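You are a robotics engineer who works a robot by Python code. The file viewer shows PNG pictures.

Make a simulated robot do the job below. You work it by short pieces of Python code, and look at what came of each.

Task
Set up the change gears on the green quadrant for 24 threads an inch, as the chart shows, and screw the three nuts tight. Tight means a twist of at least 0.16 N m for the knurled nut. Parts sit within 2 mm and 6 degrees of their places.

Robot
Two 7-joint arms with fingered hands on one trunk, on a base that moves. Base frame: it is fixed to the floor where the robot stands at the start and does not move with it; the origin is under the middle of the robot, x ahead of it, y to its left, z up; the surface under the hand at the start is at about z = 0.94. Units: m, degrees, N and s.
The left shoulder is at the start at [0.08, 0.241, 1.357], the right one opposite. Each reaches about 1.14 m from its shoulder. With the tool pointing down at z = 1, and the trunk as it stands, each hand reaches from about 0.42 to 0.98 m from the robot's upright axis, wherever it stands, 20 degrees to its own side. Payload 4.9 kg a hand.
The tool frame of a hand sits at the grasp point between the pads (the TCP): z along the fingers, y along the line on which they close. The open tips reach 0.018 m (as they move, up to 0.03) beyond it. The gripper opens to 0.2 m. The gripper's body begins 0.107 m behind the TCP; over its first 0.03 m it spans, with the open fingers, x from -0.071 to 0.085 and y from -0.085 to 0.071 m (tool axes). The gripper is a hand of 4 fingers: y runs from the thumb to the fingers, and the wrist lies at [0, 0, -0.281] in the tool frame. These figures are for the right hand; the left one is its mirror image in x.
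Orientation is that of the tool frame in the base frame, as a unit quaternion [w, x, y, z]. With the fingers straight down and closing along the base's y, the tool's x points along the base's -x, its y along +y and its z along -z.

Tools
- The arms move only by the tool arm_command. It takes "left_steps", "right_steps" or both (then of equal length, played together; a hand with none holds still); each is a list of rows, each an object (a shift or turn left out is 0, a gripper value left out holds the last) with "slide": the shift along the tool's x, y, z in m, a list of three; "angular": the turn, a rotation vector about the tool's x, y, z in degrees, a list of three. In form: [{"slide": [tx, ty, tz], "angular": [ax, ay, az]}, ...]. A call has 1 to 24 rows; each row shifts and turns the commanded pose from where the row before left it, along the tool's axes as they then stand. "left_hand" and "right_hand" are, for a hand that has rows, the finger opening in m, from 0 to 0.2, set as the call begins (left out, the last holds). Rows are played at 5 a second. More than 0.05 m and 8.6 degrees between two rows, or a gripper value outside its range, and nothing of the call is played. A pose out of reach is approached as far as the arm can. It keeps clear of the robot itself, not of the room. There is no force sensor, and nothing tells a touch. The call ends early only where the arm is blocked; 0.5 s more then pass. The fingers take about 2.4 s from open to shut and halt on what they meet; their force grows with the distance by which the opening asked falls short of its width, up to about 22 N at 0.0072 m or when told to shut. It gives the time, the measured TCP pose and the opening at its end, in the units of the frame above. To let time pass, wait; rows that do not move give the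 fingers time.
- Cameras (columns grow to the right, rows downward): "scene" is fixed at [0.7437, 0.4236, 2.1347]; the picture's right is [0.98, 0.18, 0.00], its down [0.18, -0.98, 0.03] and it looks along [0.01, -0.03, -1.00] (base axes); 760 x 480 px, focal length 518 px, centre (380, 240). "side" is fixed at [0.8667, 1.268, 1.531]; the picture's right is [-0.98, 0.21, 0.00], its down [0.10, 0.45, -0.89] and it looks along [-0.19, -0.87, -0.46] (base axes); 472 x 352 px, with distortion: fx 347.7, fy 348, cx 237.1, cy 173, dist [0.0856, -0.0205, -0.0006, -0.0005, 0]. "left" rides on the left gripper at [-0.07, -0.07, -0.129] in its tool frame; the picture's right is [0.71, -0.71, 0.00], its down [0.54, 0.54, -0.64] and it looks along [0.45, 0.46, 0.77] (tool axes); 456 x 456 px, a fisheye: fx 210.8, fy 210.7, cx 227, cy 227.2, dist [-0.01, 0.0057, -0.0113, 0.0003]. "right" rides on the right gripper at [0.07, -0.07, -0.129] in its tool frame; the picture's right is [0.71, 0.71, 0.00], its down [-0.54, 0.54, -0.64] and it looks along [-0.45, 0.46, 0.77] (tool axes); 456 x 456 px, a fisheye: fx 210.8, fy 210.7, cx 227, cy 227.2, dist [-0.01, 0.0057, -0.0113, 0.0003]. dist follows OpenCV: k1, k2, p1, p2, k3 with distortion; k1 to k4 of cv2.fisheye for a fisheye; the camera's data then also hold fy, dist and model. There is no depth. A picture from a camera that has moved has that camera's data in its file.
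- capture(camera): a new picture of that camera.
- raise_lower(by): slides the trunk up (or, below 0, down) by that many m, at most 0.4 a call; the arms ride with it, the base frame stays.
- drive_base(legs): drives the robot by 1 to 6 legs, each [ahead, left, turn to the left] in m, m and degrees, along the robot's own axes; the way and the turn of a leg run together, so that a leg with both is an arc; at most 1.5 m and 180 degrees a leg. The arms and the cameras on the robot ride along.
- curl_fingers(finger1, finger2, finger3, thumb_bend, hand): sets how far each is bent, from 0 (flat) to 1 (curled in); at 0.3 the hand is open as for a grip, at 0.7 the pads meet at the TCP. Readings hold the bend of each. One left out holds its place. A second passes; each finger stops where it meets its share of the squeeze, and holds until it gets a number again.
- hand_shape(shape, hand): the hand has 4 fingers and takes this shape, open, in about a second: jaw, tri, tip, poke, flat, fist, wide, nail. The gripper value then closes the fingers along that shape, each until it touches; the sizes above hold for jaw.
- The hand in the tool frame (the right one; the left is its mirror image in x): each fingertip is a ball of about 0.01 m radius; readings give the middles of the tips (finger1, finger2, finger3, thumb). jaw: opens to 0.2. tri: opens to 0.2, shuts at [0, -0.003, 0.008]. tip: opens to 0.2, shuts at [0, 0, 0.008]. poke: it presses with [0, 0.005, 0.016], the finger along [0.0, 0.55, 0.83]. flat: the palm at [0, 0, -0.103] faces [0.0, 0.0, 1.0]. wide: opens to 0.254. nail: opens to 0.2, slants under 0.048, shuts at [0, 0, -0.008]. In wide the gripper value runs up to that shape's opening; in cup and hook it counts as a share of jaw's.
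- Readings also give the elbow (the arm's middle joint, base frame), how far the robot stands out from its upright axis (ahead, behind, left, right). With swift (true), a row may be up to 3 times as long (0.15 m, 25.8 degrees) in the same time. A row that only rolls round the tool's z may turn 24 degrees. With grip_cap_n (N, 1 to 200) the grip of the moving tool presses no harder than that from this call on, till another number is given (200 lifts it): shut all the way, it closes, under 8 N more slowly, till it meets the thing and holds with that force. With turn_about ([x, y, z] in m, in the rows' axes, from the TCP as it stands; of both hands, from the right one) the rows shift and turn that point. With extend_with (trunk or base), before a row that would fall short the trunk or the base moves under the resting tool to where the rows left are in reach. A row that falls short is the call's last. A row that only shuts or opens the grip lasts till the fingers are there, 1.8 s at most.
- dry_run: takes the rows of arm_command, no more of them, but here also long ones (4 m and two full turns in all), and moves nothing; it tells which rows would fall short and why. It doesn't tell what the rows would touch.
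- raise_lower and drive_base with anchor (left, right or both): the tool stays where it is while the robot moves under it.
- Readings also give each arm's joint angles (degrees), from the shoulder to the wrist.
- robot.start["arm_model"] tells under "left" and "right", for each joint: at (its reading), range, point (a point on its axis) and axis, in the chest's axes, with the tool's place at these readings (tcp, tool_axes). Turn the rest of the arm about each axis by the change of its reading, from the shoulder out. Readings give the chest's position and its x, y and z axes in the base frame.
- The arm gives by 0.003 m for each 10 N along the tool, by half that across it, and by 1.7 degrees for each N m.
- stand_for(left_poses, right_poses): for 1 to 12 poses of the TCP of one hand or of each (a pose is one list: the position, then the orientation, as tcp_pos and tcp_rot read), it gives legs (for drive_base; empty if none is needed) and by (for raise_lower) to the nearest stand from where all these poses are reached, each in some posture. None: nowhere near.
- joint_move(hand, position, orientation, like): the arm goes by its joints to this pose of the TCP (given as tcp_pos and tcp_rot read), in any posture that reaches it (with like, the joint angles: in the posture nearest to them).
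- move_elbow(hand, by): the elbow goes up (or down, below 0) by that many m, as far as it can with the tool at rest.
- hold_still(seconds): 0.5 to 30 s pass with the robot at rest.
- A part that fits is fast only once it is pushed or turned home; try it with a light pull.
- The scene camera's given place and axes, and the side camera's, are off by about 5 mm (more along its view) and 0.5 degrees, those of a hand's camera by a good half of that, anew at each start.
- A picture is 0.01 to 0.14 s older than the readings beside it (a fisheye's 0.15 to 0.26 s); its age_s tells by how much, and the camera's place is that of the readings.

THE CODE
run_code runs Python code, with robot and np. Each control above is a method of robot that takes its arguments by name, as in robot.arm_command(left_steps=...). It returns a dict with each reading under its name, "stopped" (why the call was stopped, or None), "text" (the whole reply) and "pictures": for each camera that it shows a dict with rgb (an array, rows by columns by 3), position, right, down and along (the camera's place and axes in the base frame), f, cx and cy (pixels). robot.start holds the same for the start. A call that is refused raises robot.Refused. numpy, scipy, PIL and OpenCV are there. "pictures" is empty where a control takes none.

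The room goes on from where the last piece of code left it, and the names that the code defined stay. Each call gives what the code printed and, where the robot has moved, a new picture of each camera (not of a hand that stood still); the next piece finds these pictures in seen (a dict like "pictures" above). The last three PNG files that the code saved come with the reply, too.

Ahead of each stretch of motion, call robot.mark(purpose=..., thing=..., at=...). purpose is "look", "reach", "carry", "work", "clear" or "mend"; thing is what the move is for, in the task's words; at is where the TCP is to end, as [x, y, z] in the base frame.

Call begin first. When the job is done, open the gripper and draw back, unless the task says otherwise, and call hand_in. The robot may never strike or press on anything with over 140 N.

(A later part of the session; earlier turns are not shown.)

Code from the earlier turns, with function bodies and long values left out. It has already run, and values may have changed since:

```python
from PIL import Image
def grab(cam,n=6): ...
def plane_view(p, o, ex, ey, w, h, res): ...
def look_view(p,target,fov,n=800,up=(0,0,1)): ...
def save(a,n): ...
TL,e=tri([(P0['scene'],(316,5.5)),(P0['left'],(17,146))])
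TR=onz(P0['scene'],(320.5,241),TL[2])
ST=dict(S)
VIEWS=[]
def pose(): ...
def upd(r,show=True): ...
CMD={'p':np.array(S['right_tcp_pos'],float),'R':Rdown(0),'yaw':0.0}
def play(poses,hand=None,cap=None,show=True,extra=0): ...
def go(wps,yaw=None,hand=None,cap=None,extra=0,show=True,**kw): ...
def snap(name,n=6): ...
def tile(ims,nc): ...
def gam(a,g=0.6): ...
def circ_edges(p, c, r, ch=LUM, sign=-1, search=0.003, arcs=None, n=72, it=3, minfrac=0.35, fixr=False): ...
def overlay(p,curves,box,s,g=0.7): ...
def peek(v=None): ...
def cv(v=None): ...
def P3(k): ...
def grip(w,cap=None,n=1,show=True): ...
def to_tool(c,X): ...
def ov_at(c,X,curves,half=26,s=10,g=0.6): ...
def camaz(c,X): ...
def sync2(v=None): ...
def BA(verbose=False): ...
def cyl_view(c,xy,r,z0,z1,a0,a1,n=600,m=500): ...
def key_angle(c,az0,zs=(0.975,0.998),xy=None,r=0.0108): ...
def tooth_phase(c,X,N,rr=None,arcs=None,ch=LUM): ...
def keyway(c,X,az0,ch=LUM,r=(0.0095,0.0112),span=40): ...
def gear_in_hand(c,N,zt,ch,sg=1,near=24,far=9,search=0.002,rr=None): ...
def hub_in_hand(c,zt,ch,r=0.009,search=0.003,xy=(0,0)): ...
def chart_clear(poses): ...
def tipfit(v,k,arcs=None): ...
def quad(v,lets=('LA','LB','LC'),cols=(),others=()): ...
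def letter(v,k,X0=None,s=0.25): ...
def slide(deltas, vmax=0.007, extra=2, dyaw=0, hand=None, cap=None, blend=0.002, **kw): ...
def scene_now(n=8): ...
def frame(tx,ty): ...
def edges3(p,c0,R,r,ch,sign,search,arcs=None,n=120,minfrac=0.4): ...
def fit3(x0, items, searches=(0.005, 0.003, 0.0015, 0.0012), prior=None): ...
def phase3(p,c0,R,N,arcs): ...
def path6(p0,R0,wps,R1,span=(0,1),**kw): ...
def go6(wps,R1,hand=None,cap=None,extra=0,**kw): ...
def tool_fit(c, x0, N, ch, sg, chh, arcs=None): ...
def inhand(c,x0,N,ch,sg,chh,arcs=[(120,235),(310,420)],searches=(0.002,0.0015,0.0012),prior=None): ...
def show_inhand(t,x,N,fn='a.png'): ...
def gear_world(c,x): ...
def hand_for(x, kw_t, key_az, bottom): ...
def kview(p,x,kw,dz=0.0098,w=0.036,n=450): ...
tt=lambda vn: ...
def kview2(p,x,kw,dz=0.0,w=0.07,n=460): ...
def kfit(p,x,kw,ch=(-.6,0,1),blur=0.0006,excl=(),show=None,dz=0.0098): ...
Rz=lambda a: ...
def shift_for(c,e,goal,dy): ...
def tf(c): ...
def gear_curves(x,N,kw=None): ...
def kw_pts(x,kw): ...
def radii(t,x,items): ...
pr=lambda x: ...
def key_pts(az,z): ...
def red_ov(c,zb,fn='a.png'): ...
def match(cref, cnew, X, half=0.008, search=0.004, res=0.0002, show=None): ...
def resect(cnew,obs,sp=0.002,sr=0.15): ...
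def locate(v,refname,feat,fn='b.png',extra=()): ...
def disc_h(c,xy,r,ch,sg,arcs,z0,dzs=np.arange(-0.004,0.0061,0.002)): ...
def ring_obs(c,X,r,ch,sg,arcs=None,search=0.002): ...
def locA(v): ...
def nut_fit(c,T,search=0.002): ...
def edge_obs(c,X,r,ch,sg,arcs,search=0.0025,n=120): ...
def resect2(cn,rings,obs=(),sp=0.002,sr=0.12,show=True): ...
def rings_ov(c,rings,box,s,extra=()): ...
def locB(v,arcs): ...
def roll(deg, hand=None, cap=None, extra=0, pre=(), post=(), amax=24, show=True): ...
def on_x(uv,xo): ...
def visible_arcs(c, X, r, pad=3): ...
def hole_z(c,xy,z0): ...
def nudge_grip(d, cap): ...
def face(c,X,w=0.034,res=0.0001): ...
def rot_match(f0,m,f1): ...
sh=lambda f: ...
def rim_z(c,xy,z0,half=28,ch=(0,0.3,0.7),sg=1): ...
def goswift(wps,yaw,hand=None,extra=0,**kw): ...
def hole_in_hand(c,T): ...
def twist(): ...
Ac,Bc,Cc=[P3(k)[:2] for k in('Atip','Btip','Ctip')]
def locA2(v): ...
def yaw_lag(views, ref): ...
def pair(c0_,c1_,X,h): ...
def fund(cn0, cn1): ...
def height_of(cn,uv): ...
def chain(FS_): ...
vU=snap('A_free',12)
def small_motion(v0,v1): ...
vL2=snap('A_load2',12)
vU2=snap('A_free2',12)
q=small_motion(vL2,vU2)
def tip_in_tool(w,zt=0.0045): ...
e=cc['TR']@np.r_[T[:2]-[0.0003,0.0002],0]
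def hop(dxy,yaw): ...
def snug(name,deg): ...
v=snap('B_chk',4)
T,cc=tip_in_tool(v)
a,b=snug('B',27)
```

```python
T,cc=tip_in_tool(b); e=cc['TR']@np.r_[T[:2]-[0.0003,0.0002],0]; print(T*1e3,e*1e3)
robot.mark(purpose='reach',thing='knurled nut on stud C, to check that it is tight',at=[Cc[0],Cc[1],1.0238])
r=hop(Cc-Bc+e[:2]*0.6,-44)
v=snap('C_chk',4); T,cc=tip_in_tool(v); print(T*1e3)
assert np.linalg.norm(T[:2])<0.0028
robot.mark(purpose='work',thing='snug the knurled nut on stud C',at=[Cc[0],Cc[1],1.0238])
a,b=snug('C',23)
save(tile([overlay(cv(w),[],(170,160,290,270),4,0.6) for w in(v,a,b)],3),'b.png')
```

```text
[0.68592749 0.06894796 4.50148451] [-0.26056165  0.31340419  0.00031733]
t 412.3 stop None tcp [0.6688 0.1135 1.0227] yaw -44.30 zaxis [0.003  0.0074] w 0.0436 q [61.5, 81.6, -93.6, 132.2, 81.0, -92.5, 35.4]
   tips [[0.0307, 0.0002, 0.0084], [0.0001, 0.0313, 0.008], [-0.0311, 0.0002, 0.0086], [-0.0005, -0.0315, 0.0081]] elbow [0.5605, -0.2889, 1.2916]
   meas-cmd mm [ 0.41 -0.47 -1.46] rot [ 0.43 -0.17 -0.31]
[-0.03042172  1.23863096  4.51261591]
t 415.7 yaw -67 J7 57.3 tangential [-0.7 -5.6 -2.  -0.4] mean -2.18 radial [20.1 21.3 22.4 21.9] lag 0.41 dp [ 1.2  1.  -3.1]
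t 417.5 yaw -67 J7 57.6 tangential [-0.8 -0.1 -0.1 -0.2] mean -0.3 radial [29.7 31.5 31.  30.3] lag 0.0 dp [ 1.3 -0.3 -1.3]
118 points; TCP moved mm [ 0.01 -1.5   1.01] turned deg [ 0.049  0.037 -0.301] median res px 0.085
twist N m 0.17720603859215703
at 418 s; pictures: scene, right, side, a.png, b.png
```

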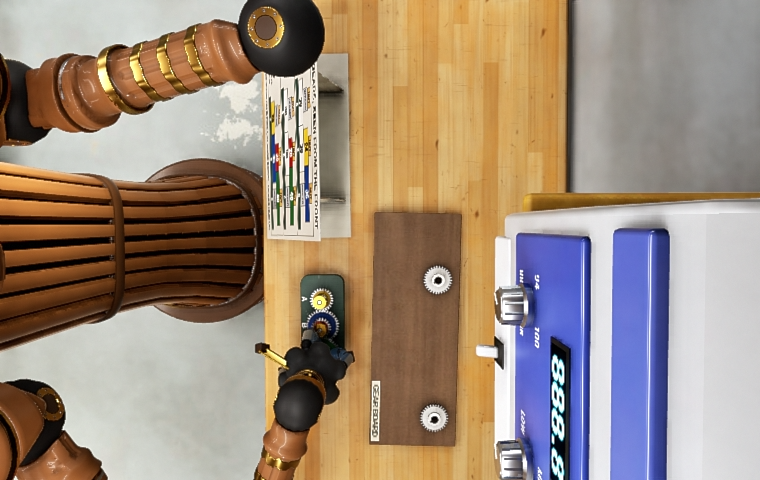

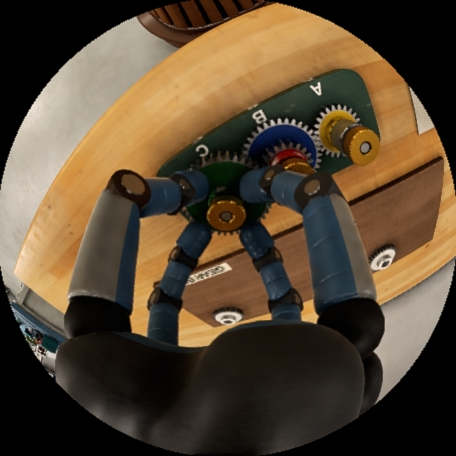

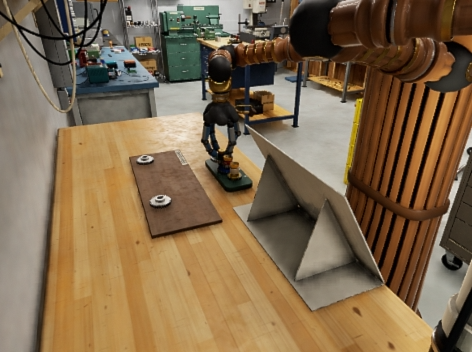

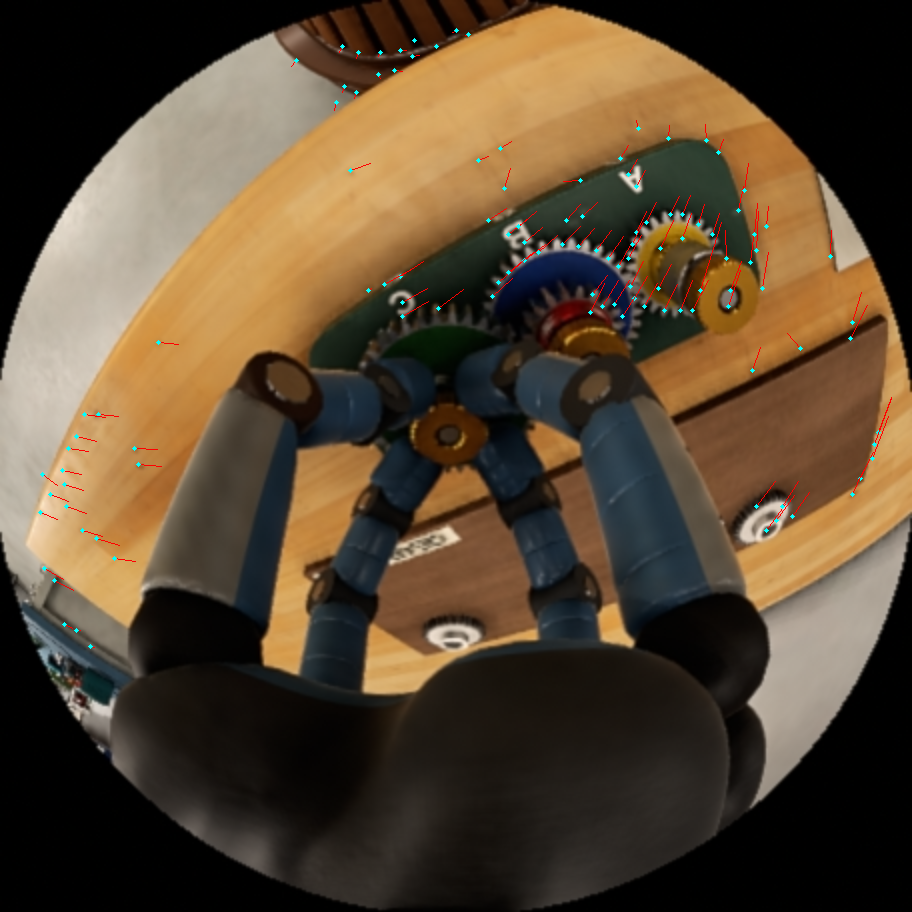

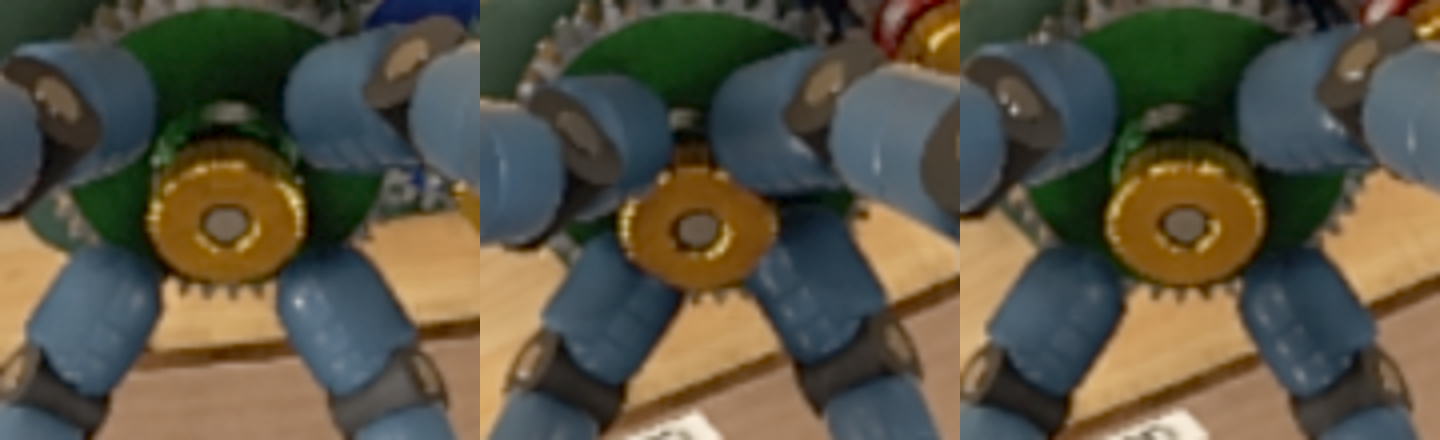

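```python
p=CMD['p'].copy(); tgt=np.array([0.66,-0.03,1.16])
robot.mark(purpose='clear',thing='finished gear train on the quadrant',at=tgt.tolist())
r=play([(p+np.array([0,0,dz]),CMD['R'].copy()) for dz in (0.005,0.016,0.032)],show=False)
r=go([[p[0],p[1]-0.005,1.10],tgt],CMD['yaw'],hand=0.14,vmax=0.03,blend=0.03,extra=2)
vF=snap('final',12); sc=grab('scene',12); sd_=grab('side',12)
c=cv(vF)
save(gam(look_view(c,np.r_[Bc,0.99],50,800),0.75),'a.png')
save(tile([np.array(Image.fromarray(sc['rgb']).crop((285,262,365,392)).resize((480,780),Image.BICUBIC)),np.array(Image.fromarray(gam(sd_['rgb'],0.8)).crop((197,135,261,201)).resize((756,780),Image.BICUBIC))[:,138:618]],2),'b.png')
```

```text
t 420.8 stop None tcp [ 0.6605 -0.0304  1.1566] yaw -67.00 zaxis [0.0016 0.0061] w 0.1387 q [80.8, 89.4, -77.7, 133.6, 98.0, -98.7, 40.9]
   tips [[0.0807, 0.0006, 0.0079], [0.0001, 0.0792, 0.008], [-0.0805, -0.0003, 0.0081], [-0.0004, -0.0799, 0.0073]] elbow [0.4401, -0.381, 1.3649]
   meas-cmd mm [ 0.5 -0.4 -3.4] rot [ 0.35 -0.09  0.  ]
at 421 s; pictures: scene, right, side, a.png, b.png
```

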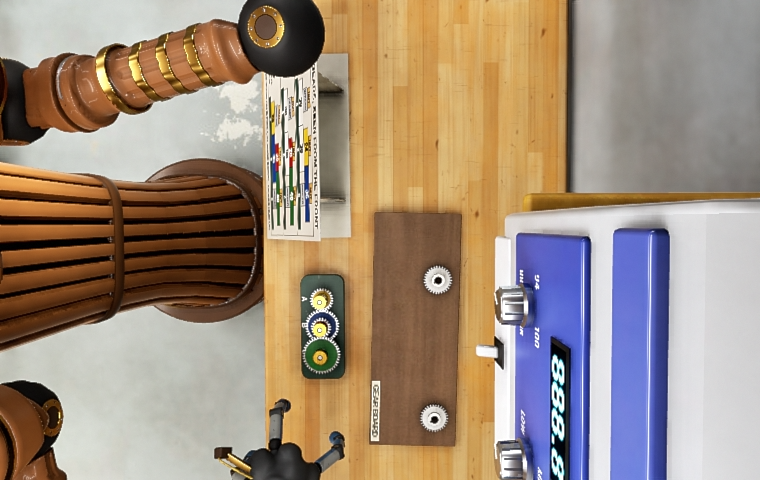

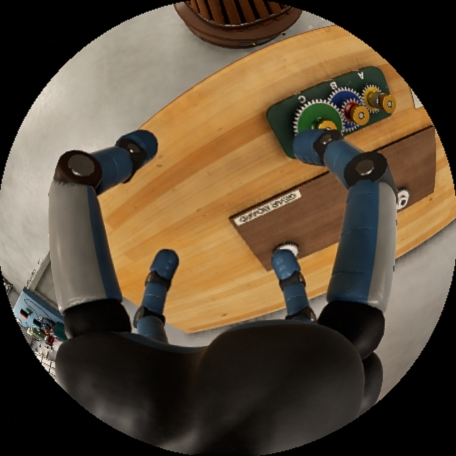

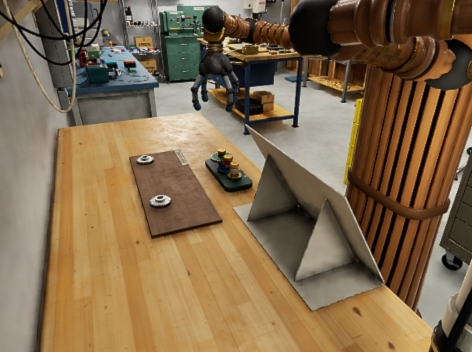

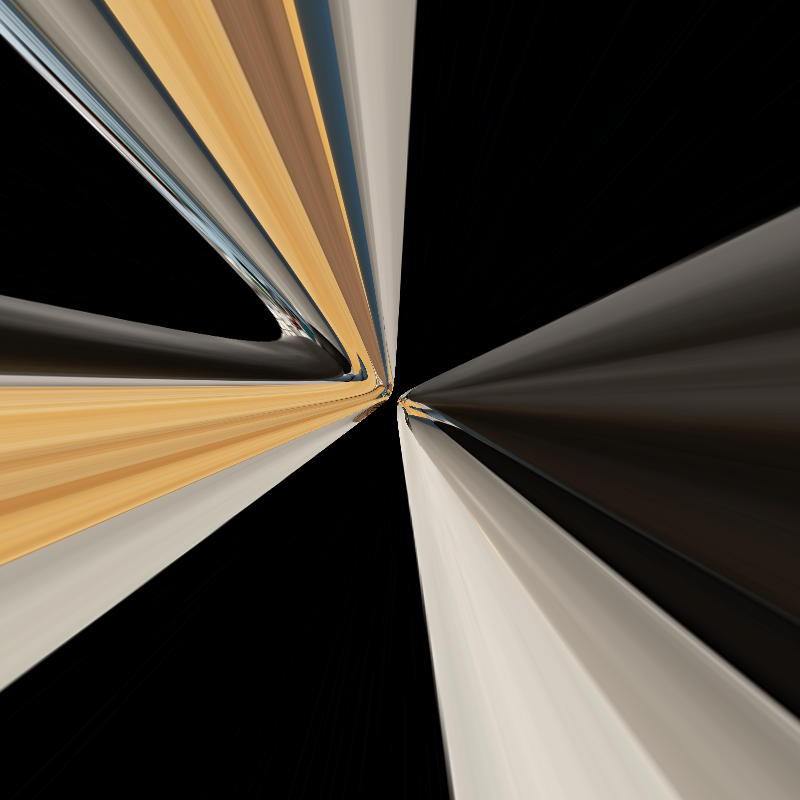

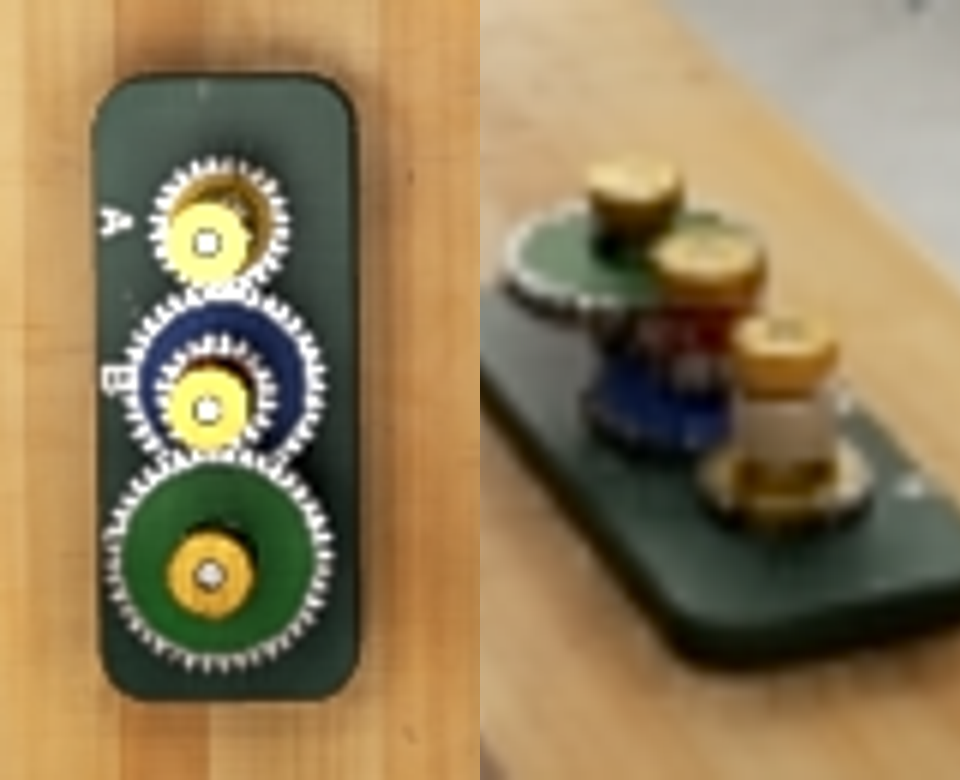

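```python
s0=robot.start['pictures']['scene']['rgb']; s1=sc['rgb']
box=(255,40,500,460)
save(tile([np.array(Image.fromarray(s).crop(box).resize((490,840),Image.BICUBIC)) for s in(s0,s1)],2),'b.png')
w=[w for w in VIEWS if w['name']=='start'][0]; cw=cv(w)
BL=np.array([0.420,0.749,0.964]); BR=np.array([0.500,0.346,0.964]); exx=(BR-BL)/np.linalg.norm(BR-BL); eyy=(BR-TR)/np.linalg.norm(BR-TR)
best=[]
for nm in('start','way1','way2','hover_bush','at_yellow'):
    w=[w for w in VIEWS if w['name']==nm][0]; cw=cv(w); best.append(gam(plane_view(cw,(BL+BR+TR+TL)/4,exx,eyy,0.43,0.30,0.0006),0.8))
sl=robot.start['pictures'].get('left'); 
if sl is not None:
    try: best.append(gam(plane_view(sl,(BL+BR+TR+TL)/4,exx,eyy,0.43,0.30,0.0006),0.8))
    except Exception as e: print(e)
best.append(gam(plane_view(sc,(BL+BR+TR+TL)/4,exx,eyy,0.43,0.30,0.0006),1.0))
save(tile(best[:2]+best[-2:],2),'a.png')
```

```text
at 421 s; pictures: b.png, a.png
```

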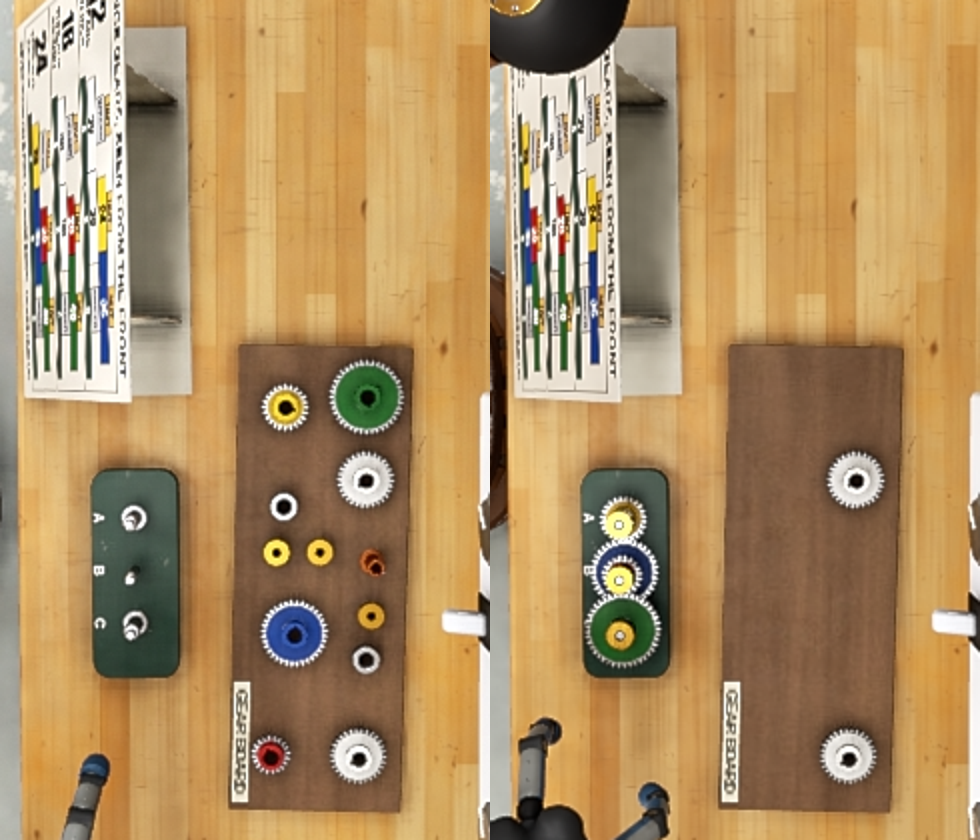

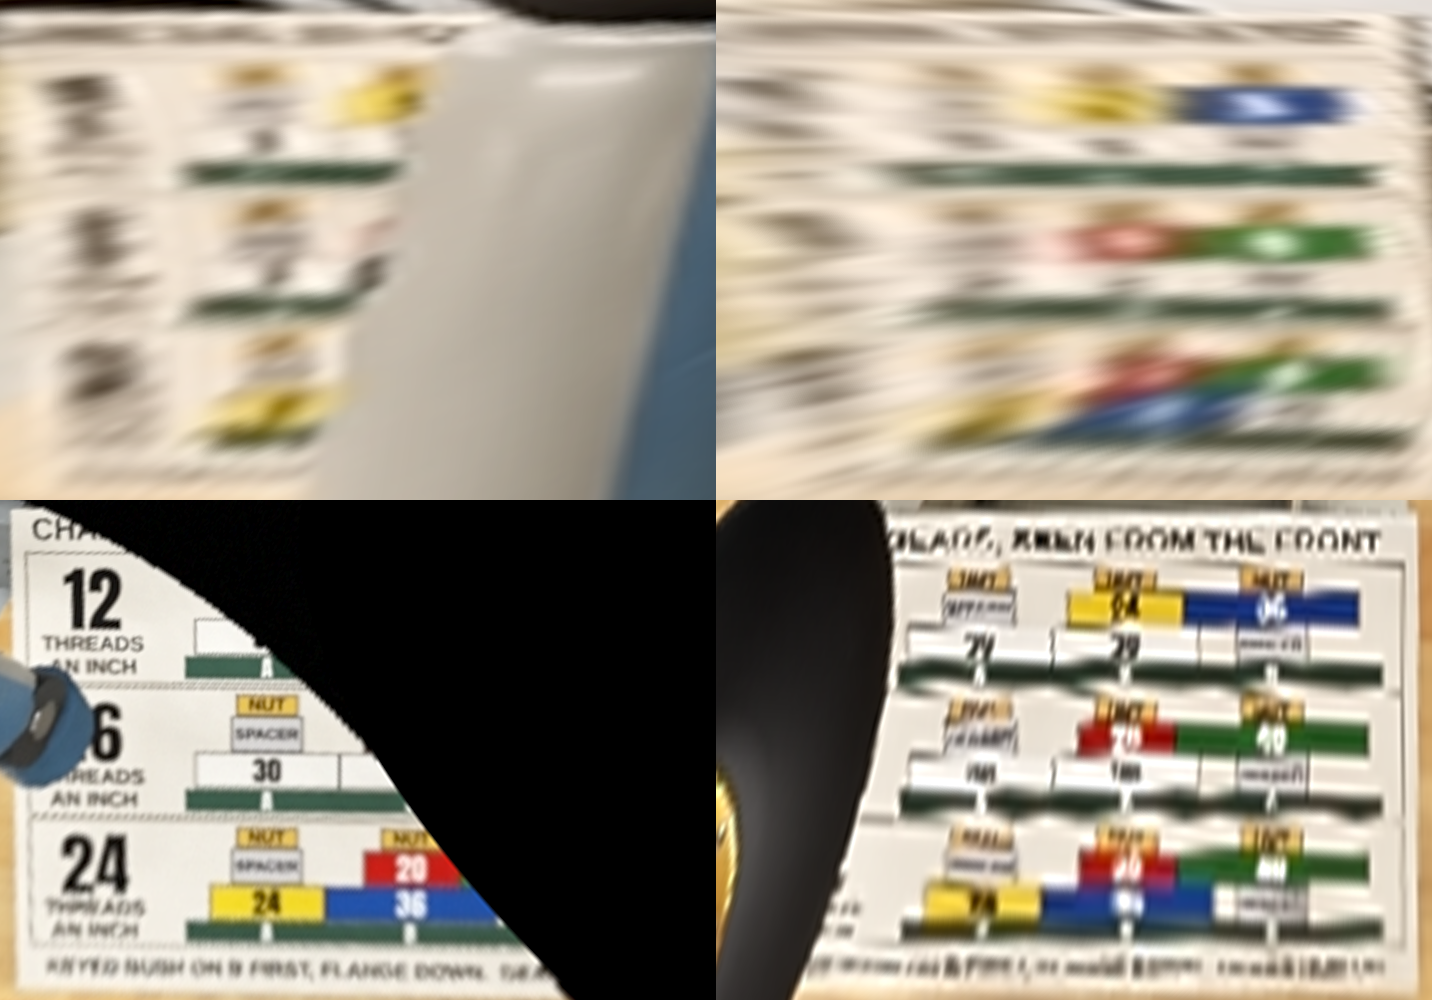

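Request:
hand_in()

```text
Handed in.
```

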